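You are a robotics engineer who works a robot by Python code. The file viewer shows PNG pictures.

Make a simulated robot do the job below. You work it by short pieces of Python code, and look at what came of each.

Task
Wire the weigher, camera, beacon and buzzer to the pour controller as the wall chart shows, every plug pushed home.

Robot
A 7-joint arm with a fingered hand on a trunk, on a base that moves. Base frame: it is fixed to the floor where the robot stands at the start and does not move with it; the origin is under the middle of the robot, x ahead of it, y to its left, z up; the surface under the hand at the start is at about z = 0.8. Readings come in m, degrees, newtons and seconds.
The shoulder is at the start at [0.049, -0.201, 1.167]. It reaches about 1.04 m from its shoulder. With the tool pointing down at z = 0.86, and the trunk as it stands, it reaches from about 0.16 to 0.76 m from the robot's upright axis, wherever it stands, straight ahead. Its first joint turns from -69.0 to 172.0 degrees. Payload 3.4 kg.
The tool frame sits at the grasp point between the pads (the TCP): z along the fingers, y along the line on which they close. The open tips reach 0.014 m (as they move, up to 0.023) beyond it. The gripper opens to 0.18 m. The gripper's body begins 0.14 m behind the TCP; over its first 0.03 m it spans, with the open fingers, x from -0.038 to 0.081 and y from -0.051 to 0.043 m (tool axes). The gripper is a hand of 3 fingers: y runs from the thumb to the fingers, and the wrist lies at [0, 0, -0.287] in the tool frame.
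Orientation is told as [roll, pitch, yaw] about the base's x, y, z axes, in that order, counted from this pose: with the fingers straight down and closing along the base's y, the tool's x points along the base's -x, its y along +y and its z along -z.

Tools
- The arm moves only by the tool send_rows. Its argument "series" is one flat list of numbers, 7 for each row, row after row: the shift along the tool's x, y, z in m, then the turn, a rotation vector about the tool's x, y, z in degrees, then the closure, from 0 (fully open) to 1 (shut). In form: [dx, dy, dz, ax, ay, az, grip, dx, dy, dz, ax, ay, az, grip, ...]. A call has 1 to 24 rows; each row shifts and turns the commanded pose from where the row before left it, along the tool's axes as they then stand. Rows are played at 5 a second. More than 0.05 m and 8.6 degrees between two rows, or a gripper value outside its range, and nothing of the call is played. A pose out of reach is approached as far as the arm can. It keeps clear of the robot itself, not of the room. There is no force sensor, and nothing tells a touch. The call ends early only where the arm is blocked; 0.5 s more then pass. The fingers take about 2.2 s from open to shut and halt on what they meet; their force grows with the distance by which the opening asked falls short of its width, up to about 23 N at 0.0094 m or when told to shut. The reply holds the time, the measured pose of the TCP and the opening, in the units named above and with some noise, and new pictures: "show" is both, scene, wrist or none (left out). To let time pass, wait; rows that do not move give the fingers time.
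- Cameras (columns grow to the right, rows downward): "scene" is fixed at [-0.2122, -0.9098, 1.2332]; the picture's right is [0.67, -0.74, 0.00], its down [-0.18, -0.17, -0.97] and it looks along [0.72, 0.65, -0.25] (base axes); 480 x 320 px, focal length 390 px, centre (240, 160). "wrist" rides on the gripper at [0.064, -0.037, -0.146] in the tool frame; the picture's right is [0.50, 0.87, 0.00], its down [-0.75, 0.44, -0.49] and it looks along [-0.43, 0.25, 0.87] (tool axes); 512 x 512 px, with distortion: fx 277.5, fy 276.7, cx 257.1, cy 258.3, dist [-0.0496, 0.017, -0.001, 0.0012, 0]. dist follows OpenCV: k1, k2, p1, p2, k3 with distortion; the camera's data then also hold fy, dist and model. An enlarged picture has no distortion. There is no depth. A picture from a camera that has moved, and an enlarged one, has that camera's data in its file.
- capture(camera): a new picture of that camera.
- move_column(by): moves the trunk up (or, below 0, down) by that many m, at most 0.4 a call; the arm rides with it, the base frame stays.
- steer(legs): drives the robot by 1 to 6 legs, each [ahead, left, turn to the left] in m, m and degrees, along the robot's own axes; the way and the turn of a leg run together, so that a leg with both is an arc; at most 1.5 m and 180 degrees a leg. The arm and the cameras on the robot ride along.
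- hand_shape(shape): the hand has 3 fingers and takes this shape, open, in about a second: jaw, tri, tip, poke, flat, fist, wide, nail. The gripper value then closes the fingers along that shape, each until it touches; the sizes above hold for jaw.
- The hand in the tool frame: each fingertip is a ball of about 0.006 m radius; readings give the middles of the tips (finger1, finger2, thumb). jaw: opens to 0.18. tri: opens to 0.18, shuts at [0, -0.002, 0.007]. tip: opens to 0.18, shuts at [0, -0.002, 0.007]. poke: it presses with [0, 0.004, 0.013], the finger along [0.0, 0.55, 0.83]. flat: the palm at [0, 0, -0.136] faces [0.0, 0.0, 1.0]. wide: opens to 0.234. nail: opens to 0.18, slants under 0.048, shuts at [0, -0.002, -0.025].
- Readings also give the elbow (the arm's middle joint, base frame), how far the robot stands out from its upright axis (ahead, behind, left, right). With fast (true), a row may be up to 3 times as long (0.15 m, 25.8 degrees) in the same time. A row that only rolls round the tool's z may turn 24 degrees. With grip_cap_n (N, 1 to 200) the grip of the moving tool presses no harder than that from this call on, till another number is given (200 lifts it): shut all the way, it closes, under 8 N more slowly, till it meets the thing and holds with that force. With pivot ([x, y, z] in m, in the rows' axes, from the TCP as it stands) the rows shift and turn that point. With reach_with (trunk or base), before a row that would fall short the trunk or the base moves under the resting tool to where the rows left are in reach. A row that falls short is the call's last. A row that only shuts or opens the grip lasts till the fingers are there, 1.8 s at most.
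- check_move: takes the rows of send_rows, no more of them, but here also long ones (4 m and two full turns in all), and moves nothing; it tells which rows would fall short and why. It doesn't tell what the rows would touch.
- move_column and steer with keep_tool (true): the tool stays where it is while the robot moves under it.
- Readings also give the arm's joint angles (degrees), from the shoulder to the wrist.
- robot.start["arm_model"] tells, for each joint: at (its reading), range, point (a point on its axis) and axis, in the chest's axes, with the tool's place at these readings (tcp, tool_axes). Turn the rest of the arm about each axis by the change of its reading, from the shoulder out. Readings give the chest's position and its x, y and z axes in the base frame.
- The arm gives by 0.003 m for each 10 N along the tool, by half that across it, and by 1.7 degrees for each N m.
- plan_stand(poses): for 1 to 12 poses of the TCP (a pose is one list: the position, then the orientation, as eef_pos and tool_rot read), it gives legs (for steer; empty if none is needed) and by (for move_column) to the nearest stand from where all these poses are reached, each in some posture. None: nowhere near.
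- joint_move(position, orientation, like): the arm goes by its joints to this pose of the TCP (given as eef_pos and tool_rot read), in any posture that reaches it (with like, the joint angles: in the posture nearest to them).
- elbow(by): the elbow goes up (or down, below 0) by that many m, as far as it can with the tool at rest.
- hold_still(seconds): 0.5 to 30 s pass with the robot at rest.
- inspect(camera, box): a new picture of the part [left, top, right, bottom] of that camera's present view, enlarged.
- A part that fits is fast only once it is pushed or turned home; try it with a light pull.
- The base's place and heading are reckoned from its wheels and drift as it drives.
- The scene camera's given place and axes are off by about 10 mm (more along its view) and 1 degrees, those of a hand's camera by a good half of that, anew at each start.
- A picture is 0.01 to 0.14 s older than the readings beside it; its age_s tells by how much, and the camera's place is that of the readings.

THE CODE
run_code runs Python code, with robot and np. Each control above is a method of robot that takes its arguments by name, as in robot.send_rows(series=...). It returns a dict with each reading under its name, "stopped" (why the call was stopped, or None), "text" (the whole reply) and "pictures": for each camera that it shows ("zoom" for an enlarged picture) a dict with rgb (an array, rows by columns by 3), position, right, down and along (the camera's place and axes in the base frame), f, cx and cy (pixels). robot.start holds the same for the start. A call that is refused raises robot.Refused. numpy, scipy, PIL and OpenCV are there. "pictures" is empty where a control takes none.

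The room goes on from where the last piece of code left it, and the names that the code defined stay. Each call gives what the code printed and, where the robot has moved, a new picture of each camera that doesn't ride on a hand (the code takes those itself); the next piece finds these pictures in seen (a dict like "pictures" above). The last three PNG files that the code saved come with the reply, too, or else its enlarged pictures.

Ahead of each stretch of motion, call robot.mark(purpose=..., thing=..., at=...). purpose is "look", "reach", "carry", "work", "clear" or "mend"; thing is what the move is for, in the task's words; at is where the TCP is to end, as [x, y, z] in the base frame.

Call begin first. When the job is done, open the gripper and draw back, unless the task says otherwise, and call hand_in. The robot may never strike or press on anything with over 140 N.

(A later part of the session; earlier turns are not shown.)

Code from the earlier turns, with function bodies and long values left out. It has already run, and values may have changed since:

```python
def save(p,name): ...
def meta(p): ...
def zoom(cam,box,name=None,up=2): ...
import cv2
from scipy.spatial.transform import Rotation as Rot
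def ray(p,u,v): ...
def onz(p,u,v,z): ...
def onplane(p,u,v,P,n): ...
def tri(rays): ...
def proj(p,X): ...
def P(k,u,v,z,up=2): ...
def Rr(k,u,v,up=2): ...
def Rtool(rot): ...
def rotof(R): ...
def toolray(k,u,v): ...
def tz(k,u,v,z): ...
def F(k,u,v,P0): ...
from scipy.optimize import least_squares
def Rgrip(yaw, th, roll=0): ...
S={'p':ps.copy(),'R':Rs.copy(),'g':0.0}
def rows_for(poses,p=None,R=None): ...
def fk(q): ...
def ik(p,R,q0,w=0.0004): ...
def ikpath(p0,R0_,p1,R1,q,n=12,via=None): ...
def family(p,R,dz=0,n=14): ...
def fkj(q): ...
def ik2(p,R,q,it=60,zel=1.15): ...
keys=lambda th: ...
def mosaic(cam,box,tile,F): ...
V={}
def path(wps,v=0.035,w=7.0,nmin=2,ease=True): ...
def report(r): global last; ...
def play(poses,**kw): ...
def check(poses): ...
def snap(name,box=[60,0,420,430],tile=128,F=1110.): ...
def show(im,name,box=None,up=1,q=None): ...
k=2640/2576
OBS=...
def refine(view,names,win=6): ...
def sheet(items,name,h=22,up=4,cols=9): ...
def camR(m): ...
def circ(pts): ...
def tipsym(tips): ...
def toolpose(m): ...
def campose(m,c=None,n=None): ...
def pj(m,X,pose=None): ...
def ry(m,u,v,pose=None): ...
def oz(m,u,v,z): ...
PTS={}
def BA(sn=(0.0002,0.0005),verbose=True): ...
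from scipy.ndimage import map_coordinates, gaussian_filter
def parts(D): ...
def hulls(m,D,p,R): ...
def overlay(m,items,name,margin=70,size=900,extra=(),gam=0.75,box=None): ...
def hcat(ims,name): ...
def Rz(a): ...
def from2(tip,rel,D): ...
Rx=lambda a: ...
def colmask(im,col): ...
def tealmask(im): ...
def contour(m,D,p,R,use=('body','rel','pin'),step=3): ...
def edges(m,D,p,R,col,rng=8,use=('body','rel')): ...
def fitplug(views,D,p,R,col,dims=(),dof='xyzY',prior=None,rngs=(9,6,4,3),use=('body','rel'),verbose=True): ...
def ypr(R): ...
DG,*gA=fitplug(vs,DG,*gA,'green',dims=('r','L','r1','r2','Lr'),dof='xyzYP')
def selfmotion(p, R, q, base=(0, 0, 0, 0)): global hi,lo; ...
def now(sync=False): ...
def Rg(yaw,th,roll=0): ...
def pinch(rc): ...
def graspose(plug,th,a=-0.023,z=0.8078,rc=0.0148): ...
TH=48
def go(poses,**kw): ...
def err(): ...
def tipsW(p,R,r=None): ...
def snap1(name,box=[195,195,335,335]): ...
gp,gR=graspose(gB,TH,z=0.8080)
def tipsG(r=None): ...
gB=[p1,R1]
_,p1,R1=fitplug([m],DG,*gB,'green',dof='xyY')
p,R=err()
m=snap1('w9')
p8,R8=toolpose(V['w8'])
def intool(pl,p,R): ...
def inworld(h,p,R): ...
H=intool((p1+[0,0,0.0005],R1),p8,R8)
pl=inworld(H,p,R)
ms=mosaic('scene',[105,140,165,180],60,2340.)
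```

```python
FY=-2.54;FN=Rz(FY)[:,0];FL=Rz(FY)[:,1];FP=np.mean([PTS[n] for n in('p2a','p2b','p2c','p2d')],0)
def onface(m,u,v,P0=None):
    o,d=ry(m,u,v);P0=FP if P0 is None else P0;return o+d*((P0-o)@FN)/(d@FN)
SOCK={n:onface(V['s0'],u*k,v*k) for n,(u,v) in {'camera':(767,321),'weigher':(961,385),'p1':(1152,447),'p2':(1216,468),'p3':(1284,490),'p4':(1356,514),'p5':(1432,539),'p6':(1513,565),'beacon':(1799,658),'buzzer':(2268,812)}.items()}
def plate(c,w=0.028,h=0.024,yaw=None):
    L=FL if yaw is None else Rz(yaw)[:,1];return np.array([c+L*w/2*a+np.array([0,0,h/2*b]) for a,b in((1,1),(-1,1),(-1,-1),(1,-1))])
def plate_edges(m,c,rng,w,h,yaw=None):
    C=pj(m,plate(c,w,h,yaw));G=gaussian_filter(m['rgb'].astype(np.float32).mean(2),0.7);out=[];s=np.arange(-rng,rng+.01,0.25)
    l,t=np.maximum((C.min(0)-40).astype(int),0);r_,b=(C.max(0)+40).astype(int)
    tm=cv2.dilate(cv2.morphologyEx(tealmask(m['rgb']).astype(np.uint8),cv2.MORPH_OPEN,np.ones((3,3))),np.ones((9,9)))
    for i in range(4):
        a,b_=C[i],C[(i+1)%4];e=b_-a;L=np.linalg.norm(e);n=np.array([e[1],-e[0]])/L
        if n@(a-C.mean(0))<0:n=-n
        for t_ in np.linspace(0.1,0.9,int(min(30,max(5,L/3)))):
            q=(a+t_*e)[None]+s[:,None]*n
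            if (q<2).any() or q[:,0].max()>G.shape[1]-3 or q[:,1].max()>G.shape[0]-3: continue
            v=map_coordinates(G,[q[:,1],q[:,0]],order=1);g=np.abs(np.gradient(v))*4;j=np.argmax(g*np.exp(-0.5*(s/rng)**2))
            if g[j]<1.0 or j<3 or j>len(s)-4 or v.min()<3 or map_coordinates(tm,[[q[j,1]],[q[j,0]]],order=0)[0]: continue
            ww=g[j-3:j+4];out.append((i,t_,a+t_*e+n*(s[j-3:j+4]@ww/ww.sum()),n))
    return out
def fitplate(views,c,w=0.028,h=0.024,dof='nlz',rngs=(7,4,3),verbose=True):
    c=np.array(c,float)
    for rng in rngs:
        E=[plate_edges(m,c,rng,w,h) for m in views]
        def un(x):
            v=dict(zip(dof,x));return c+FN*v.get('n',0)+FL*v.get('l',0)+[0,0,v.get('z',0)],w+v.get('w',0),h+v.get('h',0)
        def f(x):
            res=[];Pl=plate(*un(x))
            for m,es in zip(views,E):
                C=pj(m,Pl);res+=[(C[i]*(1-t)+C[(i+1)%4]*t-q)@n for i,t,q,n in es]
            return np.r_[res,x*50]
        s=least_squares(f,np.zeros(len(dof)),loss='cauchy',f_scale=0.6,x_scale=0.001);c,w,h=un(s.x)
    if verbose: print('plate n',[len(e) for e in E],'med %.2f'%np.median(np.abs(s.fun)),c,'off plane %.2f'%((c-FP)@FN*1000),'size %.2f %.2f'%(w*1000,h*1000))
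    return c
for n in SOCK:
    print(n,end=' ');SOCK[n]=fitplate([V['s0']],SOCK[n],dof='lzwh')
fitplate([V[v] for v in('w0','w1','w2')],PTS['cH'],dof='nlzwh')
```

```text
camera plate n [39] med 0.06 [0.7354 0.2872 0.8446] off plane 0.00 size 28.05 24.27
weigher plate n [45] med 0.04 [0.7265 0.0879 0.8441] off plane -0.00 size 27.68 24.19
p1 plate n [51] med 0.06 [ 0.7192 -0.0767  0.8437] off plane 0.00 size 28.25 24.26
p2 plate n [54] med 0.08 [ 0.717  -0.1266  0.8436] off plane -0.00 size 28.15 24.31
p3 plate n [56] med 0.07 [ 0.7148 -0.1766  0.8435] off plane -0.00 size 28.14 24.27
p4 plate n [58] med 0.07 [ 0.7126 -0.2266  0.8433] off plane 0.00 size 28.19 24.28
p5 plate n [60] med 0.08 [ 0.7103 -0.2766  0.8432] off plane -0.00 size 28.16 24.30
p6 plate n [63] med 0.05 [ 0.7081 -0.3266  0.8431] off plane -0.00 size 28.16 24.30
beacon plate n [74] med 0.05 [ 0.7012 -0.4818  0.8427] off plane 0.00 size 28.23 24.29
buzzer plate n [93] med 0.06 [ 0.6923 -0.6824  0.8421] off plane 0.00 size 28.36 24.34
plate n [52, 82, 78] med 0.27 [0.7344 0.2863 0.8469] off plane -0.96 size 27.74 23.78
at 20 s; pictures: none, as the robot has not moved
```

```python
for n in SOCK: SOCK[n][2]=0.844
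now(True)
def tool_for(H,sock,gap,D,roll=None,pitch=0):
    """tool pose that puts the plug on the socket's axis, pin tip `gap` short of the face"""
    Rp=Rz(FY)@Rot.from_euler('y',-pitch,degrees=True).as_matrix()
    if D['kind']=='round':
        T0=Rg(FY,TH);f=T0@H[1][:,0];g=Rp[:,0];ax=np.cross(f,g);T=Rot.from_rotvec(ax/max(np.linalg.norm(ax),1e-9)*np.arcsin(np.linalg.norm(ax))).as_matrix()@T0
    else:
        T0=Rg(FY,TH);rl=ypr(T0@H[1])[2];T=Rp@Rx(180*np.round(rl/180))@H[1].T
    tip=sock-FN*gap
    return tip-T@(H[0]+H[1][:,0]*D['Lp']),T
tp,tR=tool_for(H,SOCK['p6'],0.022,DG);print(tp,ypr(tR@H[1]))
g=S['g']
poses=path([([0.575,0.22,0.90],Rg(80,TH-4),g),([0.565,-0.10,0.90],Rg(25,TH-4),g),(tp+[-0.045,0.03,0.02],Rg(0,TH),g),(tp,tR,g)],v=0.035,w=6)
print(len(poses));r=go(poses);tipsG()
p,R=err()
m=snap('w10',[170,130,380,340],tile=110)
V['s10']=ms=mosaic('scene',[262,168,322,208],60,2340.)
pl=inworld(H,p,R)
hcat([overlay(m,[(DG,*pl)],None,60,800,extra=[plate(SOCK['p6'])]),overlay(ms,[(DG,*pl)],None,30,800,extra=[plate(SOCK['p6'])])],'z1.png')
```

```text
[ 0.6324 -0.3227  0.8539] (np.float64(-2.5399999999999987), np.float64(-1.2722218725854067e-14), np.float64(-0.28212450745341294))
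23
t 27.1 pos [0.637, -0.3237, 0.8548] err mm [ 4.6 -1.   0.9] rot err [-0.07 -0.2   0.03] w 0.0125 stopped None
  tips [[0.0114, 0.0066, 0.0069], [-0.0124, 0.0081, 0.0077], [-0.0004, -0.0134, 0.0075]] q [16.1, 42.7, -18.8, 128.4, 16.1, -78.9, 101.5] elbow [0.1318, -0.4557, 0.8877] chest [0.0317, -0.0053, 1.1669]
   r [13.2 14.8 13.4] z [6.9 7.7 7.5] tang [ 0.  -0.8 -0.4]
true-cmd mm [4.33 0.19 0.54] deg [-0.09 -0.08  0.13]
at 27 s; pictures: scene, z1.png
```

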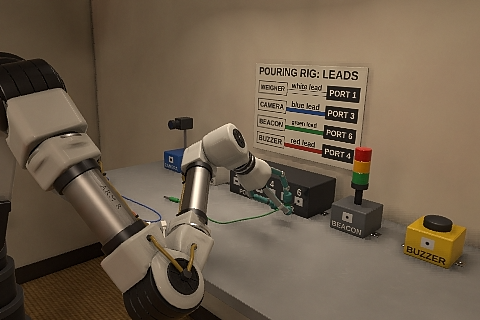

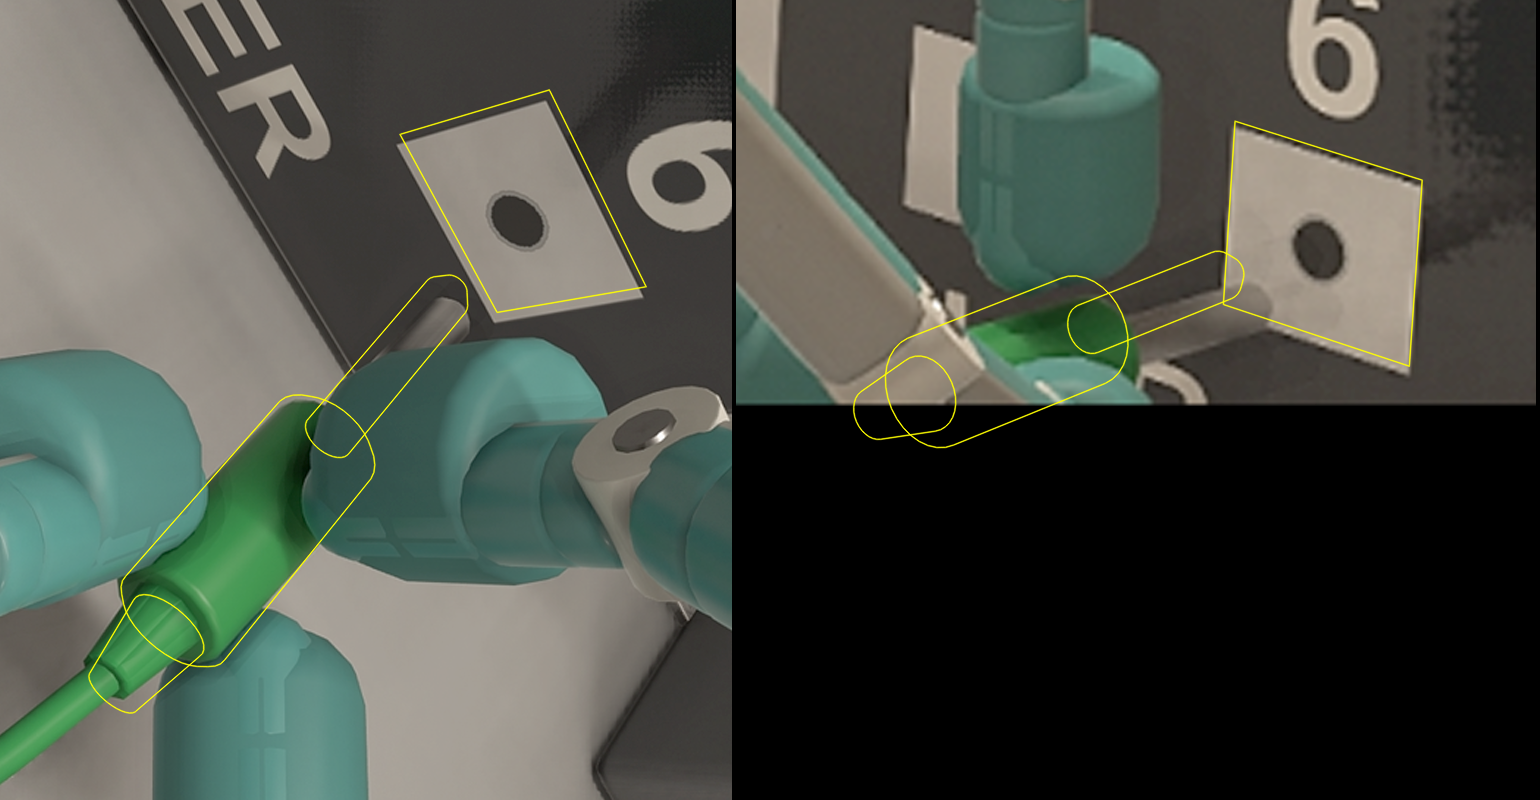

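```python
def addplate(view,name,c,rngs=(14,7,4)):
    m=V[view];C=pj(m,plate(c))
    # free quadrilateral fit: move the plate in 3D first, then intersect edge lines
    c1=fitplate([m],c,dof='lz',rngs=rngs,verbose=False);es=plate_edges(m,c1,4,0.028,0.024);L=[]
    for i in range(4):
        q=np.array([e[2] for e in es if e[0]==i],np.float32)
        if len(q)<5: L.append(None);continue
        vx,vy,x0,y0=cv2.fitLine(q,cv2.DIST_HUBER,0.3,0.001,0.001).ravel();L.append(np.cross([x0,y0,1],[x0+vx,y0+vy,1]))
    OBS.setdefault(view,{})
    for i in range(4):
        if L[i] is not None and L[i-1] is not None:
            x=np.cross(L[i-1],L[i]);OBS[view][name+'_%d'%i]=tuple(x[:2]/x[2])
    return c1
for n in('p1','p3','p4','p5','p6','beacon','buzzer'): addplate('s0',n,SOCK[n],(6,4))
print(addplate('w10','p6',SOCK['p6']))
OBS['w3']={};
names=BA()
print(np.array([PTS['p6_%d'%i] for i in range(4)]))
c6=fitplate([V['w10'],V['s0']],np.mean([PTS['p6_%d'%i] for i in range(4)],0),dof='nlz')
fitplate([V['w10']],c6,dof='nlz');print(PTS['cH'],PTS['wH'],np.mean([PTS[n] for n in('p2a','p2b','p2c','p2d')],0))
V['s10']=ms=mosaic('scene',[255,180,315,220],60,2340.)
_,p1,R1=fitplug([m,ms],DG,pl[0]+[0,-0.001,-0.002],Rz(-3)@Rot.from_euler('y',3,degrees=True).as_matrix()@pl[1],'green',dof='xyzYP',use=('body','rel','pin'))
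hcat([overlay(m,[(DG,p1,R1)],None,60,800,extra=[plate(c6)]),overlay(ms,[(DG,p1,R1)],None,30,800,extra=[plate(c6)])],'z1.png')
```

```text
[ 0.7081 -0.3279  0.8428]
Traceback (most recent call last):
  File "code30", line 18, in <module>
    names=BA()
  File "code17", line 48, in BA
    s=least_squares(f,np.r_[CAL['wrist'],CAL['scene'],0.006,np.zeros(6*nv),X0.ravel()],loss='soft_l1',f_scale=2,x_scale=0.001)
  File "code17", line 40, in f
    e=pj(m,X[[names.index(n) for n in ns]],pose)-np.array([OBS[v][n] for n in ns])
      ~~~~~~~~~~~~~~~~~~~~~~~~~~~~~~~~~~~~~~~~~~^~~~~~~~~~~~~~~~~~~~~~~~~~~~~~~~~~
ValueError: operands could not be broadcast together with shapes (0,2) (0,)
at 27 s; pictures: none, as the robot has not moved
```

```python
del OBS['w3']
names=BA()
print(np.array([PTS['p6_%d'%i] for i in range(4)]))
c6=fitplate([V['w10'],V['s0']],np.mean([PTS['p6_%d'%i] for i in range(4)],0),dof='nlz')
fitplate([V['w10']],c6,dof='nlz');print(PTS['cH'],PTS['wH'],np.mean([PTS[n] for n in('p2a','p2b','p2c','p2d')],0))
V['s10']=ms=mosaic('scene',[255,180,315,220],60,2340.)
_,p1,R1=fitplug([m,ms],DG,pl[0]+[0,-0.001,-0.002],Rz(-3)@Rot.from_euler('y',3,degrees=True).as_matrix()@pl[1],'green',dof='xyzYP',use=('body','rel','pin'))
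hcat([overlay(m,[(DG,p1,R1)],None,60,800,extra=[plate(c6)]),overlay(ms,[(DG,p1,R1)],None,30,800,extra=[plate(c6)])],'z1.png')
```

```text
rms 0.37490374460108533 ball 0.006168980419587837
wrist [-3.1893 -5.6319  0.6939] [0.3009 0.4018 0.3216] sd [0.2769 0.3269 0.7079] [0.0582 0.0672 0.0979]
scene [ 3.068  -6.0146 21.5671] [-0.1422  0.6113 -1.3181]
view noise {'w0': [-0.1, 0.0, -0.09, 0.0, -0.01, -0.0], 'w1': [0.08, 0.08, 0.21, -0.01, 0.01, -0.0], 'w2': [-0.04, -0.07, -0.1, 0.01, 0.0, 0.0], 'w10': [-0.0, 0.0, -0.0, 0.0, -0.0, 0.0]}
[]
[[ 0.7077 -0.3133  0.8558]
 [ 0.7065 -0.3414  0.8557]
 [ 0.7065 -0.3415  0.8315]
 [ 0.7077 -0.3134  0.8316]]
plate n [120, 62] med 0.24 [ 0.707  -0.3273  0.8437] off plane -1.12 size 28.00 24.00
plate n [120] med 0.04 [ 0.7063 -0.327   0.8443] off plane -1.78 size 28.00 24.00
[0.7354 0.2874 0.8445] [0.7267 0.088  0.8435] [ 0.7171 -0.1266  0.8437]
fit n [108, 58] med 0.53 p [ 0.6631 -0.3262  0.8424] yaw -6.6 pitch(up) -1.3 roll -0.5 {}
at 27 s; pictures: z1.png
```

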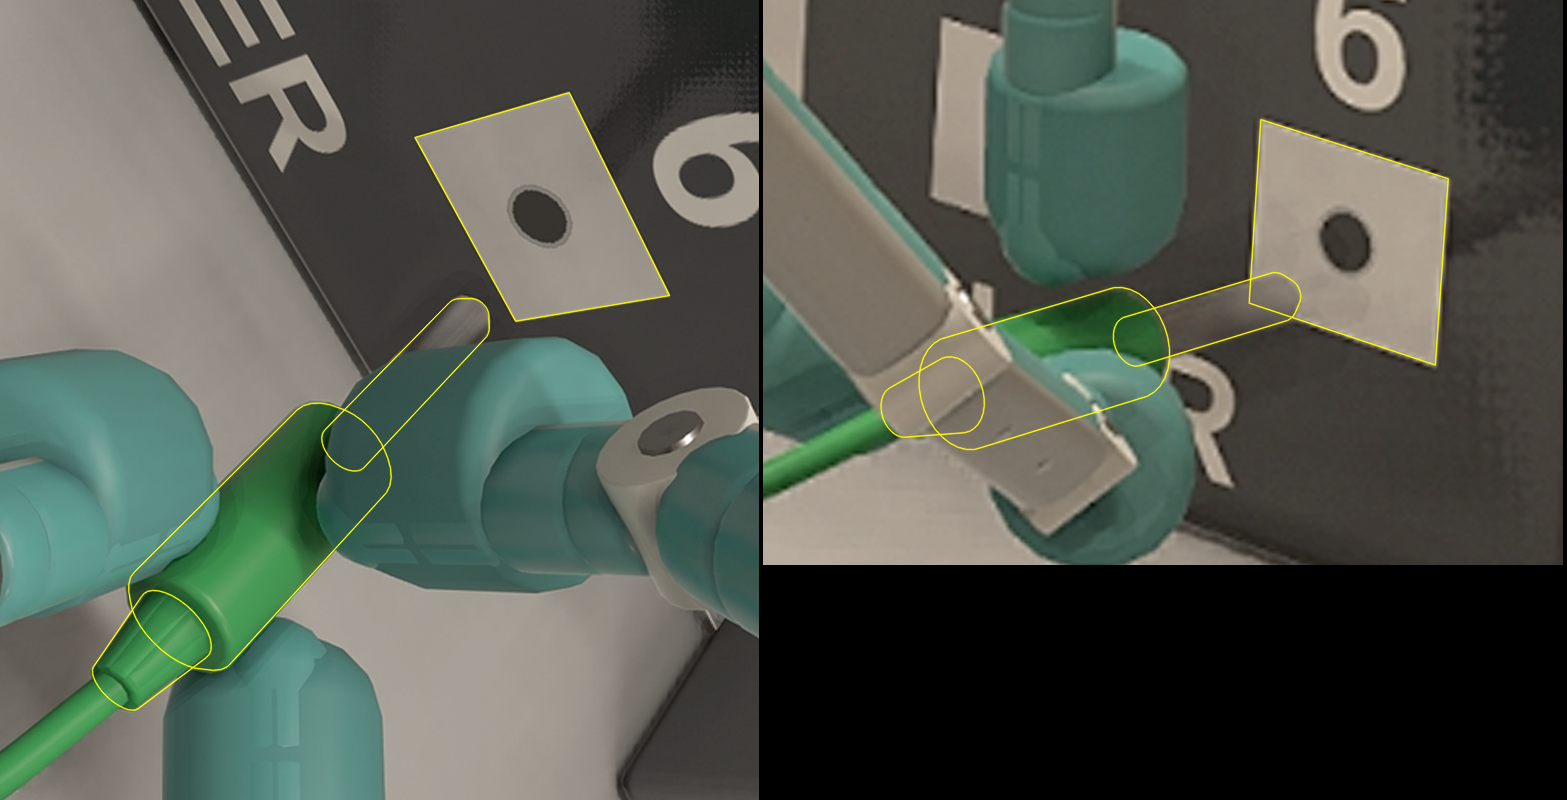

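```python
FY=-2.65;FN=Rz(FY)[:,0];FL=Rz(FY)[:,1]
SOCK['p6']=c6
p,R=now(True);H=intool((p1,R1),p,R)
def tool_for2(H,sock,gap,D,Tcur):
    if D['kind']=='round':
        f=Tcur@H[1][:,0];yaw,pit,_=ypr(Tcur@H[1])
        T=Rz(FY)@Rot.from_euler('y',pit,degrees=True).as_matrix()@Rz(-yaw)@Tcur
    else:
        rl=ypr(Tcur@H[1])[2];T=Rz(FY)@Rx(180*np.round(rl/180))@H[1].T
    return sock-FN*gap-T@(H[0]+H[1][:,0]*D['Lp']),T
def rel(pl,sock,D):
    tip=pl[0]+pl[1][:,0]*D['Lp']-sock;y_,p_,r_=ypr(pl[1])
    print('tip in %.1f left %.1f up %.1f | body gap %.1f | dyaw %.1f pitch %.1f roll %.1f'%(tip@FN*1000,tip@FL*1000,tip[2]*1000,(sock-pl[0])@FN*1000,y_-FY,p_,r_))
def scenebox(c,w=60):
    u,v=pj(dict(V['s0'],f=390.,cx=240.,cy=160.),c);l=int(np.clip(u-w/2,0,480-w));t=int(np.clip(v-w/3,0,320-w*2/3));return [l,t,l+w,int(t+w*2/3)]
NV=[20]
def look(H,D,col,sock,use=('body','rel','pin'),dof='xyzYP',rngs=(9,6,4,3),scene=True,fit=True,wbox=[190,170,350,330]):
    NV[0]+=1;m=snap1('w%d'%NV[0],wbox);p,R=toolpose(m);pl=inworld(H,p,R)
    ms=mosaic('scene',scenebox(pl[0]),60,2340.);V['s%d'%NV[0]]=ms
    print('view',NV[0],'predicted:',end=' ');rel(pl,sock,D)
    if fit:
        _,*pl=fitplug([m,ms] if scene else [m],D,*pl,col,dof=dof,use=use,rngs=rngs);print('   fitted:',end=' ');rel(pl,sock,D)
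    hcat([overlay(m,[(D,*pl)],None,40,760,extra=[plate(sock)]),overlay(ms,[(D,*pl)],None,25,760,extra=[plate(sock)])],'z1.png')
    return intool(pl,p,R),pl,m,ms
tp,tR=tool_for2(H,c6,0.003,DG,R)
robot.mark(purpose='work',thing='green plug into port 6',at=(tp+FN*0.032).tolist())
r=go(path([(tp,tR,g)],v=0.006,w=2));tipsG();err()
H,pl,m,ms=look(H,DG,'green',c6)
```

```text
t 29.2 pos [0.6492, -0.3235, 0.8564] err mm [0.4 0.5 1.3] rot err [-0.03  0.05  0.07] w 0.0125 stopped None
  tips [[0.0114, 0.0066, 0.0069], [-0.0124, 0.0081, 0.0077], [-0.0004, -0.0134, 0.0075]] q [15.9, 44.1, -17.8, 126.8, 19.1, -74.1, 97.8] elbow [0.1298, -0.4614, 0.8927] chest [0.0317, -0.0054, 1.1669]
   r [13.2 14.8 13.4] z [6.9 7.7 7.5] tang [ 0.  -0.8 -0.4]
true-cmd mm [-0.7   0.65  1.97] deg [-0.1   0.06 -0.2 ]
view 21 predicted: tip in -3.7 left 0.4 up 1.9 | body gap 32.2 | dyaw -0.2 pitch -0.1 roll -0.6
fit n [115, 52] med 0.51 p [ 0.6758 -0.3261  0.8442] yaw -2.4 pitch(up) 0.4 roll -0.6 {}
   fitted: tip in -2.7 left -0.1 up 0.7 | body gap 31.2 | dyaw 0.3 pitch 0.4 roll -0.6
at 29 s; pictures: scene, z1.png
```

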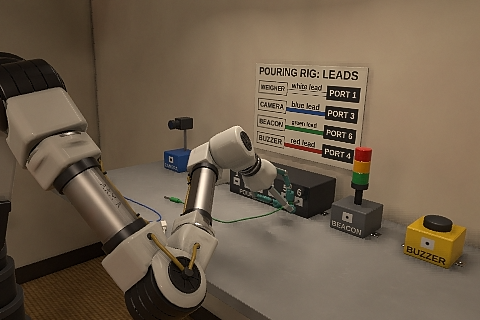

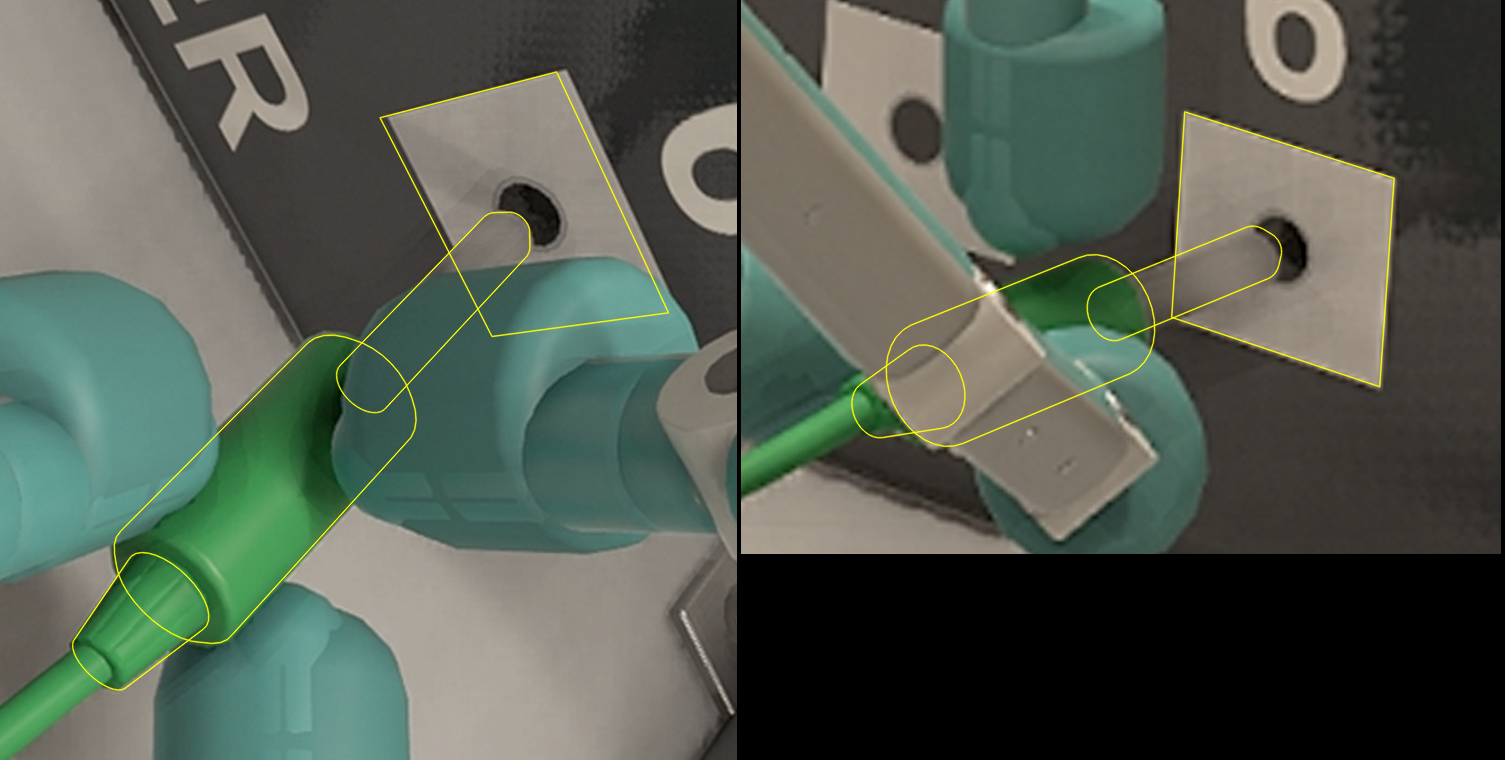

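```python
def anchor(m,sock,rngs=(12,6,3)):
    d=np.zeros(3)
    for rng in rngs:
        es=plate_edges(m,sock+d,rng,0.028,0.024)
        if len(es)<12: print('anchor: too few edges');return
        def f(x):
            C=pj(m,plate(sock+x));return np.r_[[(C[i]*(1-t)+C[(i+1)%4]*t-q)@n for i,t,q,n in es],x/0.0005]
        s=least_squares(f,d,loss='cauchy',f_scale=1.0,x_scale=0.001);d=s.x
    m['position']=m['position']-d;print('anchor shift mm',np.round(-d*1000,2),'edges',np.bincount([e[0] for e in es],minlength=4),'med %.2f'%np.median(np.abs(s.fun)))
def measure(m,ms,H,D,col,sock,use=('body','rel','pin'),dof='xyzYP',rngs=(9,6,4,3),scene=True,fit=True):
    p,R=toolpose(m);pl=inworld(H,p,R);print('predicted:',end=' ');rel(pl,sock,D)
    if fit:
        _,*pl=fitplug([m,ms] if scene else [m],D,*pl,col,dof=dof,use=use,rngs=rngs);print('   fitted:',end=' ');rel(pl,sock,D)
    hcat([overlay(m,[(D,*pl)],None,40,760,extra=[plate(sock)]),overlay(ms,[(D,*pl)],None,25,760,extra=[plate(sock)])],'z1.png')
    return intool(pl,p,R),pl
def look(H,D,col,sock,wbox=[190,170,350,330],anch=True,**kw):
    NV[0]+=1;m=snap1('w%d'%NV[0],wbox)
    if anch: anchor(m,sock)
    p,R=toolpose(m);print('view',NV[0],'anchored-cmd',np.round((p-S['p'])*1000,2))
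    ms=mosaic('scene',scenebox(inworld(H,p,R)[0]),60,2340.);V['s%d'%NV[0]]=ms
    return (*measure(m,ms,H,D,col,sock,**kw),m,ms)
anchor(m,c6);print((toolpose(m)[0]-S['p'])*1000)
H,pl=measure(m,ms,H,DG,'green',c6)
```

```text
anchor shift mm [ 0.95 -0.36 -1.98] edges [26  0 20 30] med 0.04
[ 0.245   0.2873 -0.0169]
predicted: tip in -1.7 left -0.4 up -1.3 | body gap 30.2 | dyaw 0.3 pitch 0.4 roll -0.6
fit n [115, 53] med 0.26 p [ 0.6756 -0.3257  0.8437] yaw -2.8 pitch(up) -0.3 roll -0.6 {}
   fitted: tip in -2.9 left 0.1 up -0.1 | body gap 31.4 | dyaw -0.1 pitch -0.3 roll -0.6
at 29 s; pictures: z1.png
```

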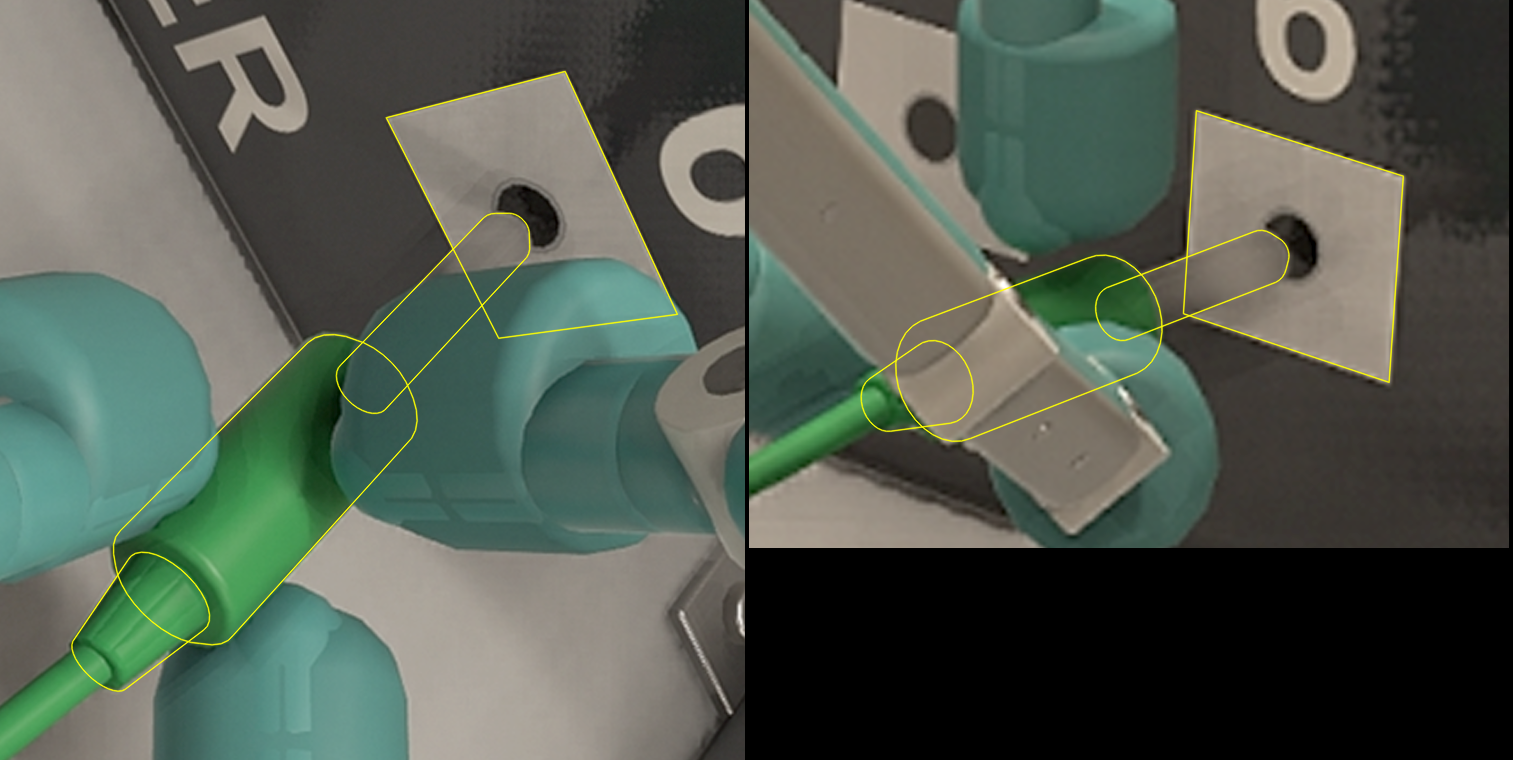

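```python
S['p']=toolpose(m)[0]
r=go(path([(S['p']+FN*0.026,S['R'],g)],v=0.005));tipsG()
H,pl,m,ms=look(H,DG,'green',c6,use=('body','rel'))
```

```text
t 31.1 pos [0.6736, -0.3253, 0.8562] err mm [-1.4 -0.4  1.1] rot err [-0.16  0.2   0.07] w 0.0125 stopped None
  tips [[0.0114, 0.0066, 0.0069], [-0.012, 0.0071, 0.0077], [-0.0004, -0.0134, 0.0075]] q [20.0, 42.6, -19.5, 122.6, 19.8, -73.6, 96.4] elbow [0.1505, -0.4555, 0.8918] chest [0.0316, -0.0053, 1.1669]
   r [13.2 13.9 13.4] z [6.9 7.7 7.5] tang [ 0.  -0.1 -0.4]
anchor shift mm [ 0.06  0.21 -0.34] edges [ 4  0 18 30] med 0.08
view 22 anchored-cmd [-1.68  0.5  -0.06]
predicted: tip in 21.4 left 0.6 up -0.2 | body gap 7.1 | dyaw -0.0 pitch -0.3 roll -0.6
fit n [27, 8] med 0.19 p [ 0.6946 -0.3271  0.8425] yaw -3.6 pitch(up) 0.3 roll -0.6 {}
   fitted: tip in 16.1 left -0.8 up -1.1 | body gap 12.4 | dyaw -1.0 pitch 0.3 roll -0.6
at 31 s; pictures: scene, z1.png
```

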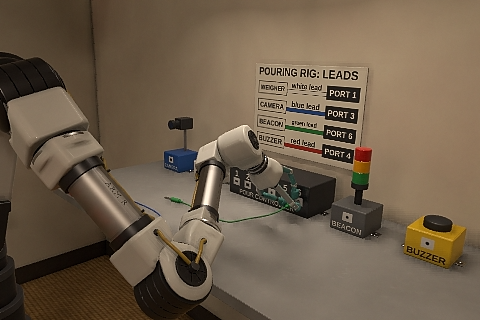

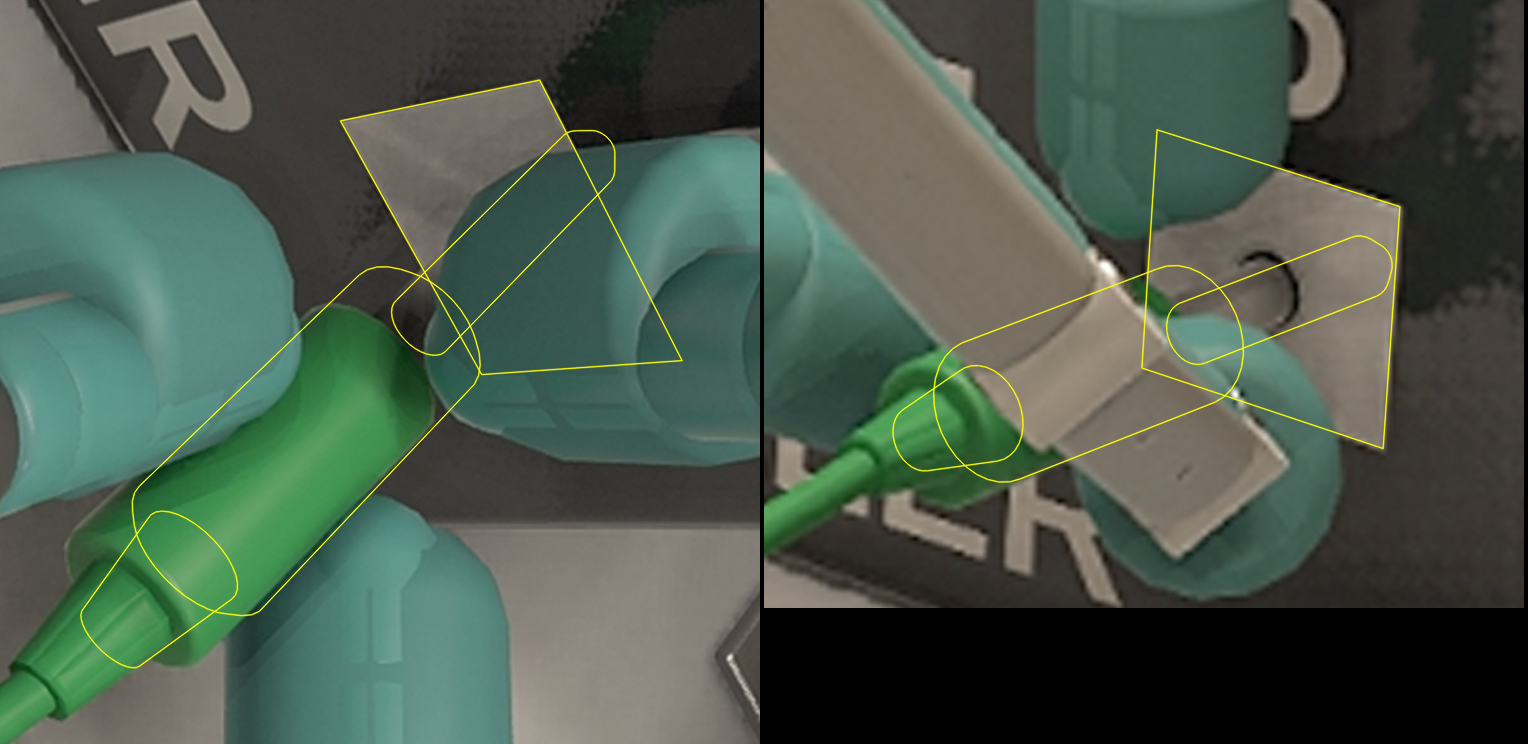

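```python
def depthfit(m,ms,D,col,sock,gaps=np.arange(-0.002,0.03,0.001),roll=0,scene=True):
    best=[]
    for gp_ in gaps:
        p=sock-FN*gp_;R=Rz(FY)@Rx(roll);sc=0
        for v in ([m,ms] if scene else [m]):
            M=np.zeros(v['rgb'].shape[:2],np.uint8);h=hulls(v,D,p,R)
            for k_ in('body','rel'): cv2.fillConvexPoly(M,np.round(h[k_]).astype(np.int32),1)
            if 'cm' not in v: v['cm']=(colmask(v['rgb'],col)>0.5) if col!='white' else whitemask(v['rgb'])
            occ=tealmask(v['rgb']);sc+=(v['cm']&(M>0)).sum()-0.5*((~v['cm'])&(M>0)&~occ).sum()*(v is m)
        best.append(sc)
    return sock-FN*gaps[int(np.argmax(best))],Rz(FY)@Rx(roll)
pl=depthfit(m,ms,DG,'green',c6);p,R=toolpose(m)
H,pl=measure(m,ms,intool(pl,p,R),DG,'green',c6,use=('body','rel'))
print((tipsW(p,R)-pl[0])@pl[1]*1000)
```

```text
predicted: tip in 8.5 left 0.0 up 0.0 | body gap 20.0 | dyaw -0.0 pitch -0.0 roll -0.0
fit n [100, 23] med 0.53 p [ 0.688  -0.3263  0.8433] yaw -3.7 pitch(up) 3.4 roll 0.0 {}
   fitted: tip in 9.5 left -0.3 up 1.3 | body gap 19.0 | dyaw -1.0 pitch 3.4 roll 0.0
[[ -0.0225   1.7934  17.2879]
 [-12.5712 -11.1738   2.3604]
 [-14.3183  12.3165   2.3048]]
at 31 s; pictures: z1.png
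```

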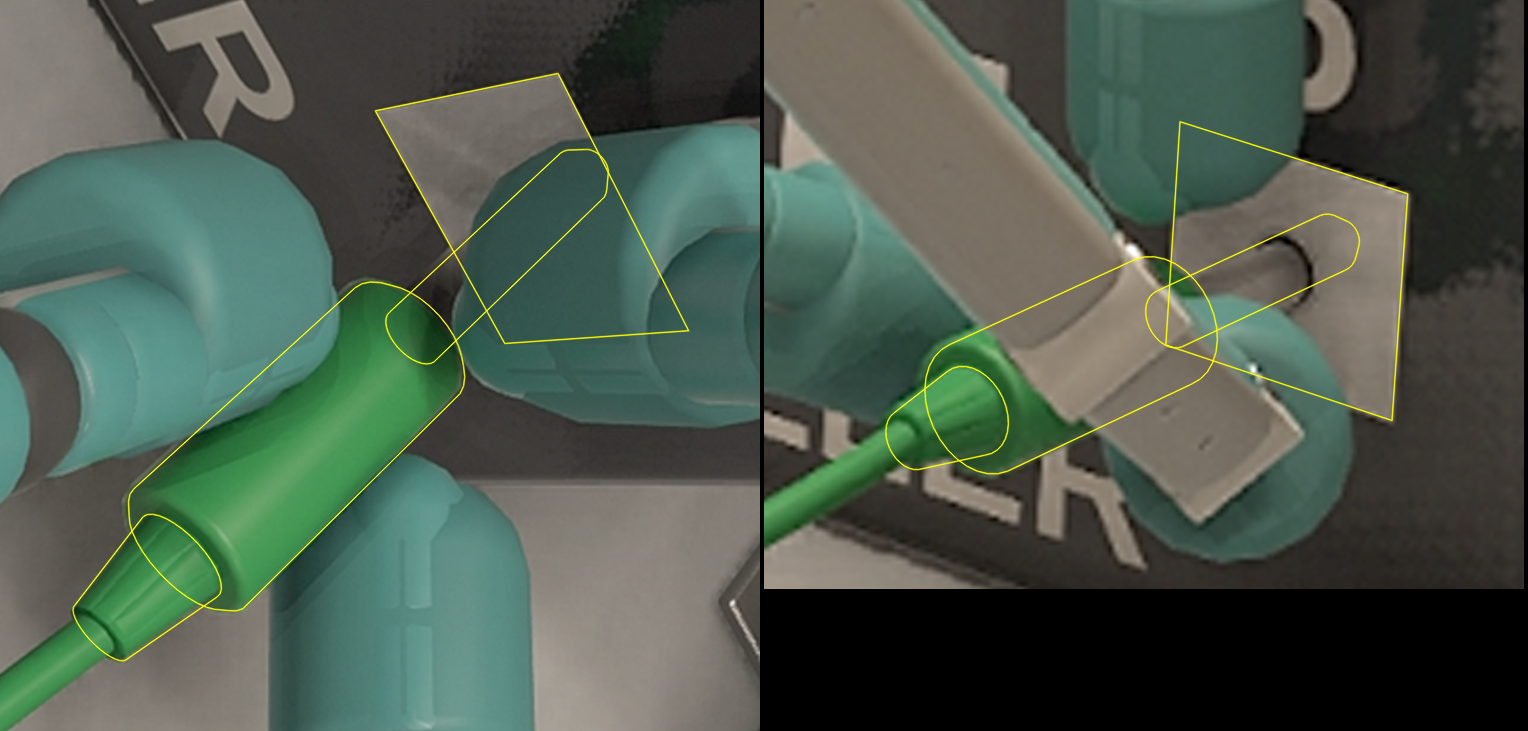

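```python
def sockpose(sock,gap,a,h,th,rc):
    T=Rg(FY,th);return sock-FN*gap+FN*a+[0,0,h]-T@pinch(rc),T
off=toolpose(m)[0]-S['p']
robot.mark(purpose='mend',thing='green plug in port 6',at=sockpose(c6,0.019,-0.025,-0.002,56,0.015)[0].tolist())
tp,tR=sockpose(c6,0.019,-0.025,-0.0025,56,0.015)
r=go([(S['p']-FN*0.0015,S['R'],0.885)]*2);S['g']=0.885
r=go(path([(tp,tR,0.885)],v=0.008,w=4)+[(tp,tR,0.945)]*3,grip_cap_n=16);tipsG()
NV[0]+=1;m=snap1('w%d'%NV[0],[190,170,350,330]);anchor(m,c6);p,R=toolpose(m);print((p-S['p'])*1000)
ms=mosaic('scene',scenebox(c6-FN*0.02),60,2340.)
pl=depthfit(m,ms,DG,'green',c6)
H,pl=measure(m,ms,intool(pl,p,R),DG,'green',c6,use=('body','rel'))
print((tipsW(p,R)-pl[0])@pl[1]*1000)
```

```text
t 32.1 pos [0.6721, -0.3244, 0.8558] err mm [-1.4  0.5  0.7] rot err [-0.15  0.07 -0.1 ] w 0.0195 stopped None
  tips [[0.013, 0.0082, 0.0071], [-0.0144, 0.009, 0.0081], [-0.0008, -0.0173, 0.0075]] q [19.7, 42.7, -19.3, 122.7, 19.8, -73.5, 96.3] elbow [0.1494, -0.4539, 0.8953] chest [0.0318, -0.0053, 1.1669]
t 34.5 pos [0.6614, -0.3253, 0.8529] err mm [ 0.2 -0.1  1.4] rot err [-0.14 -0.01 -0.07] w 0.015 stopped None
  tips [[0.0061, 0.0023, 0.0048], [-0.0098, 0.0083, 0.0064], [-0.0002, -0.0117, 0.0058]] q [12.2, 40.6, -17.5, 124.8, 9.1, -66.8, 100.0] elbow [0.113, -0.4437, 0.8746] chest [0.0314, -0.0052, 1.1671]
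   r [ 6.5 12.8 11.7] z [4.8 6.4 5.8] tang [-1.1 -2.3 -0.2]
anchor shift mm [ 1.31 -0.07 -1.67] edges [23  0 20 30] med 0.04
[-0.2177 -0.5662  0.2951]
predicted: tip in 2.5 left 0.0 up 0.0 | body gap 26.0 | dyaw -0.0 pitch -0.0 roll 0.0
fit n [17, 6] med 0.26 p [ 0.6866 -0.3276  0.8427] yaw -12.7 pitch(up) -25.2 roll -4.5 {}
   fitted: tip in 5.0 left -5.7 up -13.1 | body gap 20.4 | dyaw -10.0 pitch -25.2 roll -4.5
[[-21.3149  -1.656    2.7763]
 [-19.232  -14.5989  -8.1558]
 [-23.596    7.1085  -9.6603]]
at 35 s; pictures: scene, z1.png
```

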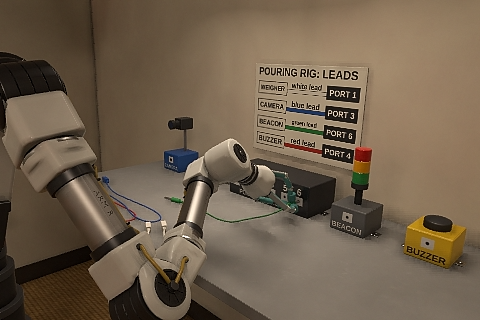

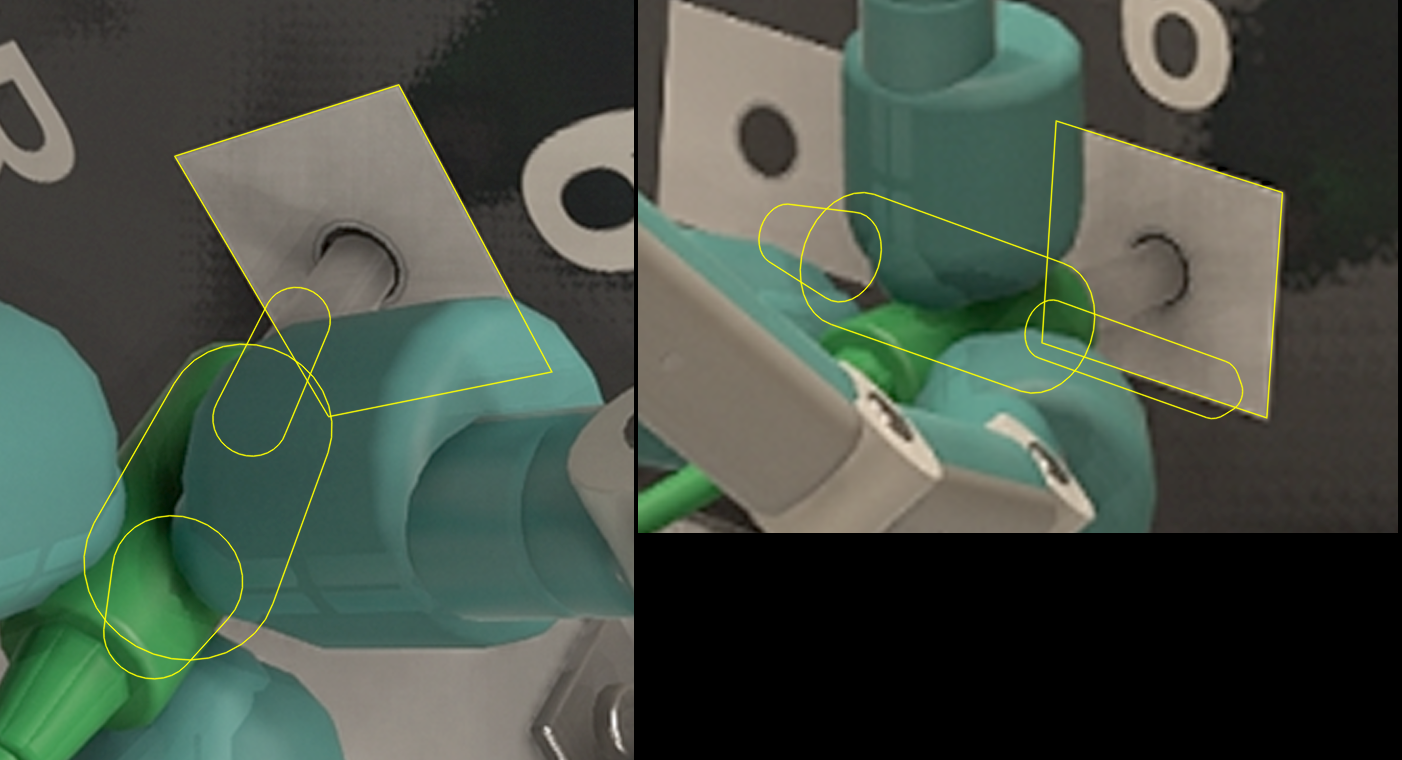

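```python
def insock(m,ms,D,col,sock,gap0,roll=0,rngs=(14,9,6,4),tilt=2.5,wide=0.006):
    def prior(p,R):
        x=p+R[:,0]*((sock-p)@FN)-sock;y_,p_,r_=ypr(R)
        return np.array([x@FL/0.0001,x[2]/0.0001,(y_-FY)/tilt*2,p_/tilt*2])
    best=None
    for g0 in gap0+np.array([-wide,0,wide]):
        _,p,R=fitplug([m,ms],D,sock-FN*g0,Rz(FY)@Rx(roll),col,dof='xyzYP',prior=prior,rngs=rngs,verbose=False)
        n=sum(len(edges(v,D,p,R,col,1.8)) for v in(m,ms))
        if best is None or n>best[0]: best=(n,p,R)
    n,p,R=best;print('edges matched',n,end=' ');rel((p,R),sock,D)
    tp_,tR_=toolpose(m);print('  balls (fwd,left,up)',np.round((tipsW(tp_,tR_)-p)@(R@Rx(-roll))*1000,1).tolist())
    hcat([overlay(m,[(D,p,R)],None,40,700,extra=[plate(sock)]),overlay(ms,[(D,p,R)],None,25,700,extra=[plate(sock)])],'z1.png')
    return p,R
def look_in(D,col,sock,gap0,wbox=[180,170,350,340],anch=True,**kw):
    NV[0]+=1;m=snap1('w%d'%NV[0],wbox)
    if anch: anchor(m,sock)
    print('view',NV[0],'tool-cmd',np.round((toolpose(m)[0]-S['p'])*1000,2))
    ms=mosaic('scene',scenebox(sock-FN*(gap0+0.005)),60,2340.);V['s%d'%NV[0]]=ms
    return insock(m,ms,D,col,sock,gap0,**kw),m,ms
pl=insock(m,ms,DG,'green',c6,0.019)
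```

```text
edges matched 53 tip in 8.8 left -0.1 up -0.1 | body gap 19.7 | dyaw 1.1 pitch -0.7 roll 0.0
  balls (fwd,left,up) [[-18.8, 1.5, 10.2], [-23.6, -11.5, 0.3], [-24.6, 10.6, -0.8]]
at 35 s; pictures: z1.png
```

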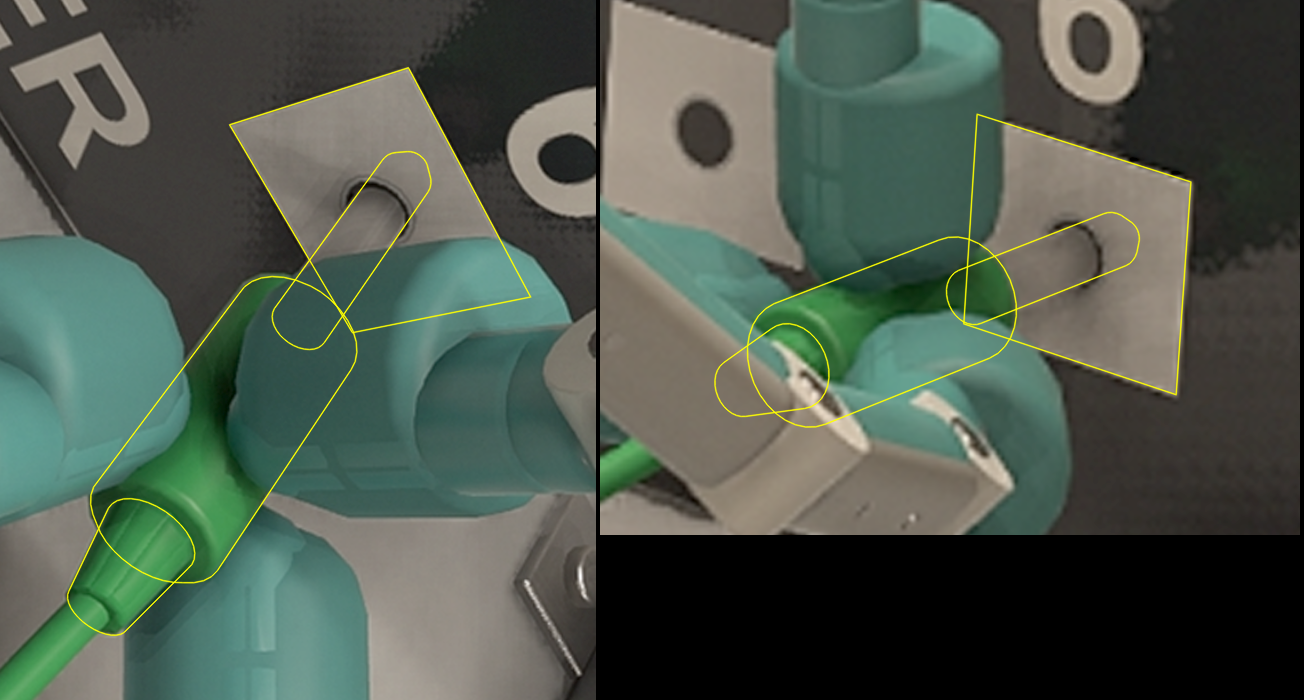

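```python
robot.mark(purpose='work',thing='green plug into port 6',at=(S['p']+FN*0.022).tolist())
r=go(path([(S['p']+FN*0.0225,S['R'],0.945)],v=0.004));tipsG()
pl,m,ms=look_in(DG,'green',c6,0.006)
```

```text
t 36.8 pos [0.6784, -0.3253, 0.857] err mm [-5.3  1.   5.5] rot err [0.02 0.13 0.14] w 0.0162 stopped None
  tips [[0.002, 0.003, 0.0029], [-0.0128, 0.0046, 0.0063], [0.0002, -0.0095, 0.0053]] q [15.6, 39.7, -18.7, 121.7, 10.3, -66.7, 98.8] elbow [0.1303, -0.4391, 0.8761] chest [0.0274, -0.0048, 1.169]
   r [ 3.6 13.6  9.5] z [2.9 6.3 5.3] tang [1.6 2.4 0.2]
anchor shift mm [ 0.65 -0.86 -2.37] edges [12  0 15 30] med 0.07
view 24 tool-cmd [-4.99  0.3   2.2 ]
edges matched 42 tip in 21.9 left -0.0 up 0.1 | body gap 6.6 | dyaw 0.0 pitch 0.2 roll -1.3
  balls (fwd,left,up) [[-17.4, -1.7, 11.1], [-21.4, -10.3, -1.0], [-19.9, 8.3, 3.5]]
at 37 s; pictures: scene, z1.png
```

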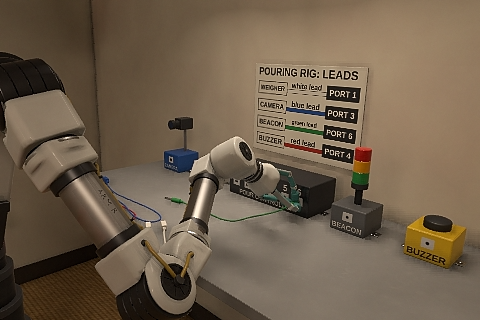

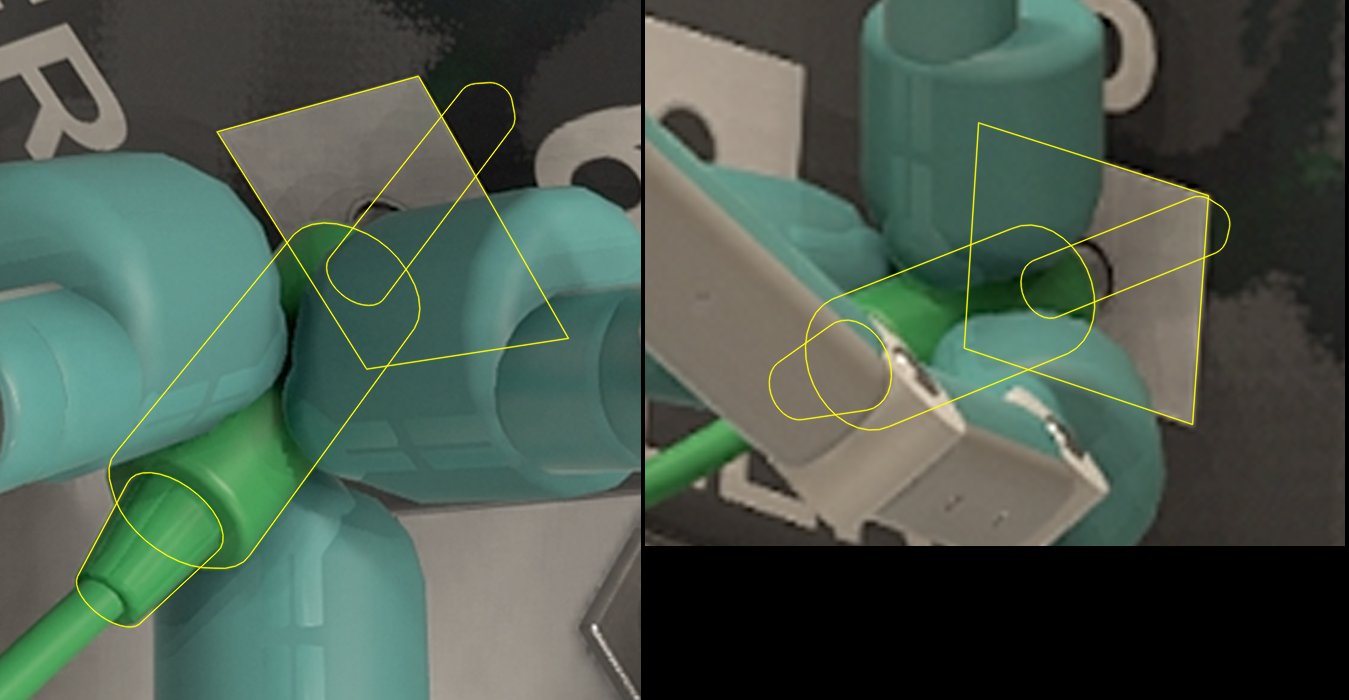

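```python
tp,tR=sockpose(c6,0.0066,-0.0385,-0.001,56,0.0123)
robot.mark(purpose='work',thing='push green plug home in port 6',at=(tp+FN*0.012).tolist())
poses=[(S['p']-FN*0.004,S['R'],0.91),(S['p']-FN*0.007,S['R'],0.885),(S['p']-FN*0.012,S['R'],0.885),((S['p']-FN*0.012+tp)/2,tR,0.885),(tp,tR,0.885),(tp,tR,0.935),(tp,tR,0.935)]
r=go(poses,grip_cap_n=6);tipsG()
pl,m,ms=look_in(DG,'green',c6,0.006)
```

```text
t 39.7 pos [0.656, -0.3259, 0.8521] err mm [-3.4 -0.8  0.2] rot err [-0.05  0.21  0.04] w 0.0114 stopped None
  tips [[0.0063, 0.004, 0.0052], [-0.0116, 0.0066, 0.0066], [0.0001, -0.0121, 0.0078]] q [11.6, 40.6, -17.3, 125.3, 9.2, -67.0, 99.9] elbow [0.1101, -0.4441, 0.8717] chest [0.0306, -0.0045, 1.1691]
   r [ 7.5 13.3 12.1] z [5.2 6.6 7.8] tang [0.3 0.1 0.1]
anchor shift mm [ 1.56 -0.02 -1.52] edges [30  0 19 30] med 0.03
view 25 tool-cmd [-2.19 -0.63 -1.05]
edges matched 110 tip in 22.6 left -0.2 up -0.2 | body gap 5.9 | dyaw -0.6 pitch -1.1 roll -0.0
  balls (fwd,left,up) [[-35.5, -1.5, 9.3], [-42.0, -12.7, -3.3], [-40.8, 9.3, -3.3]]
at 40 s; pictures: scene, z1.png
```

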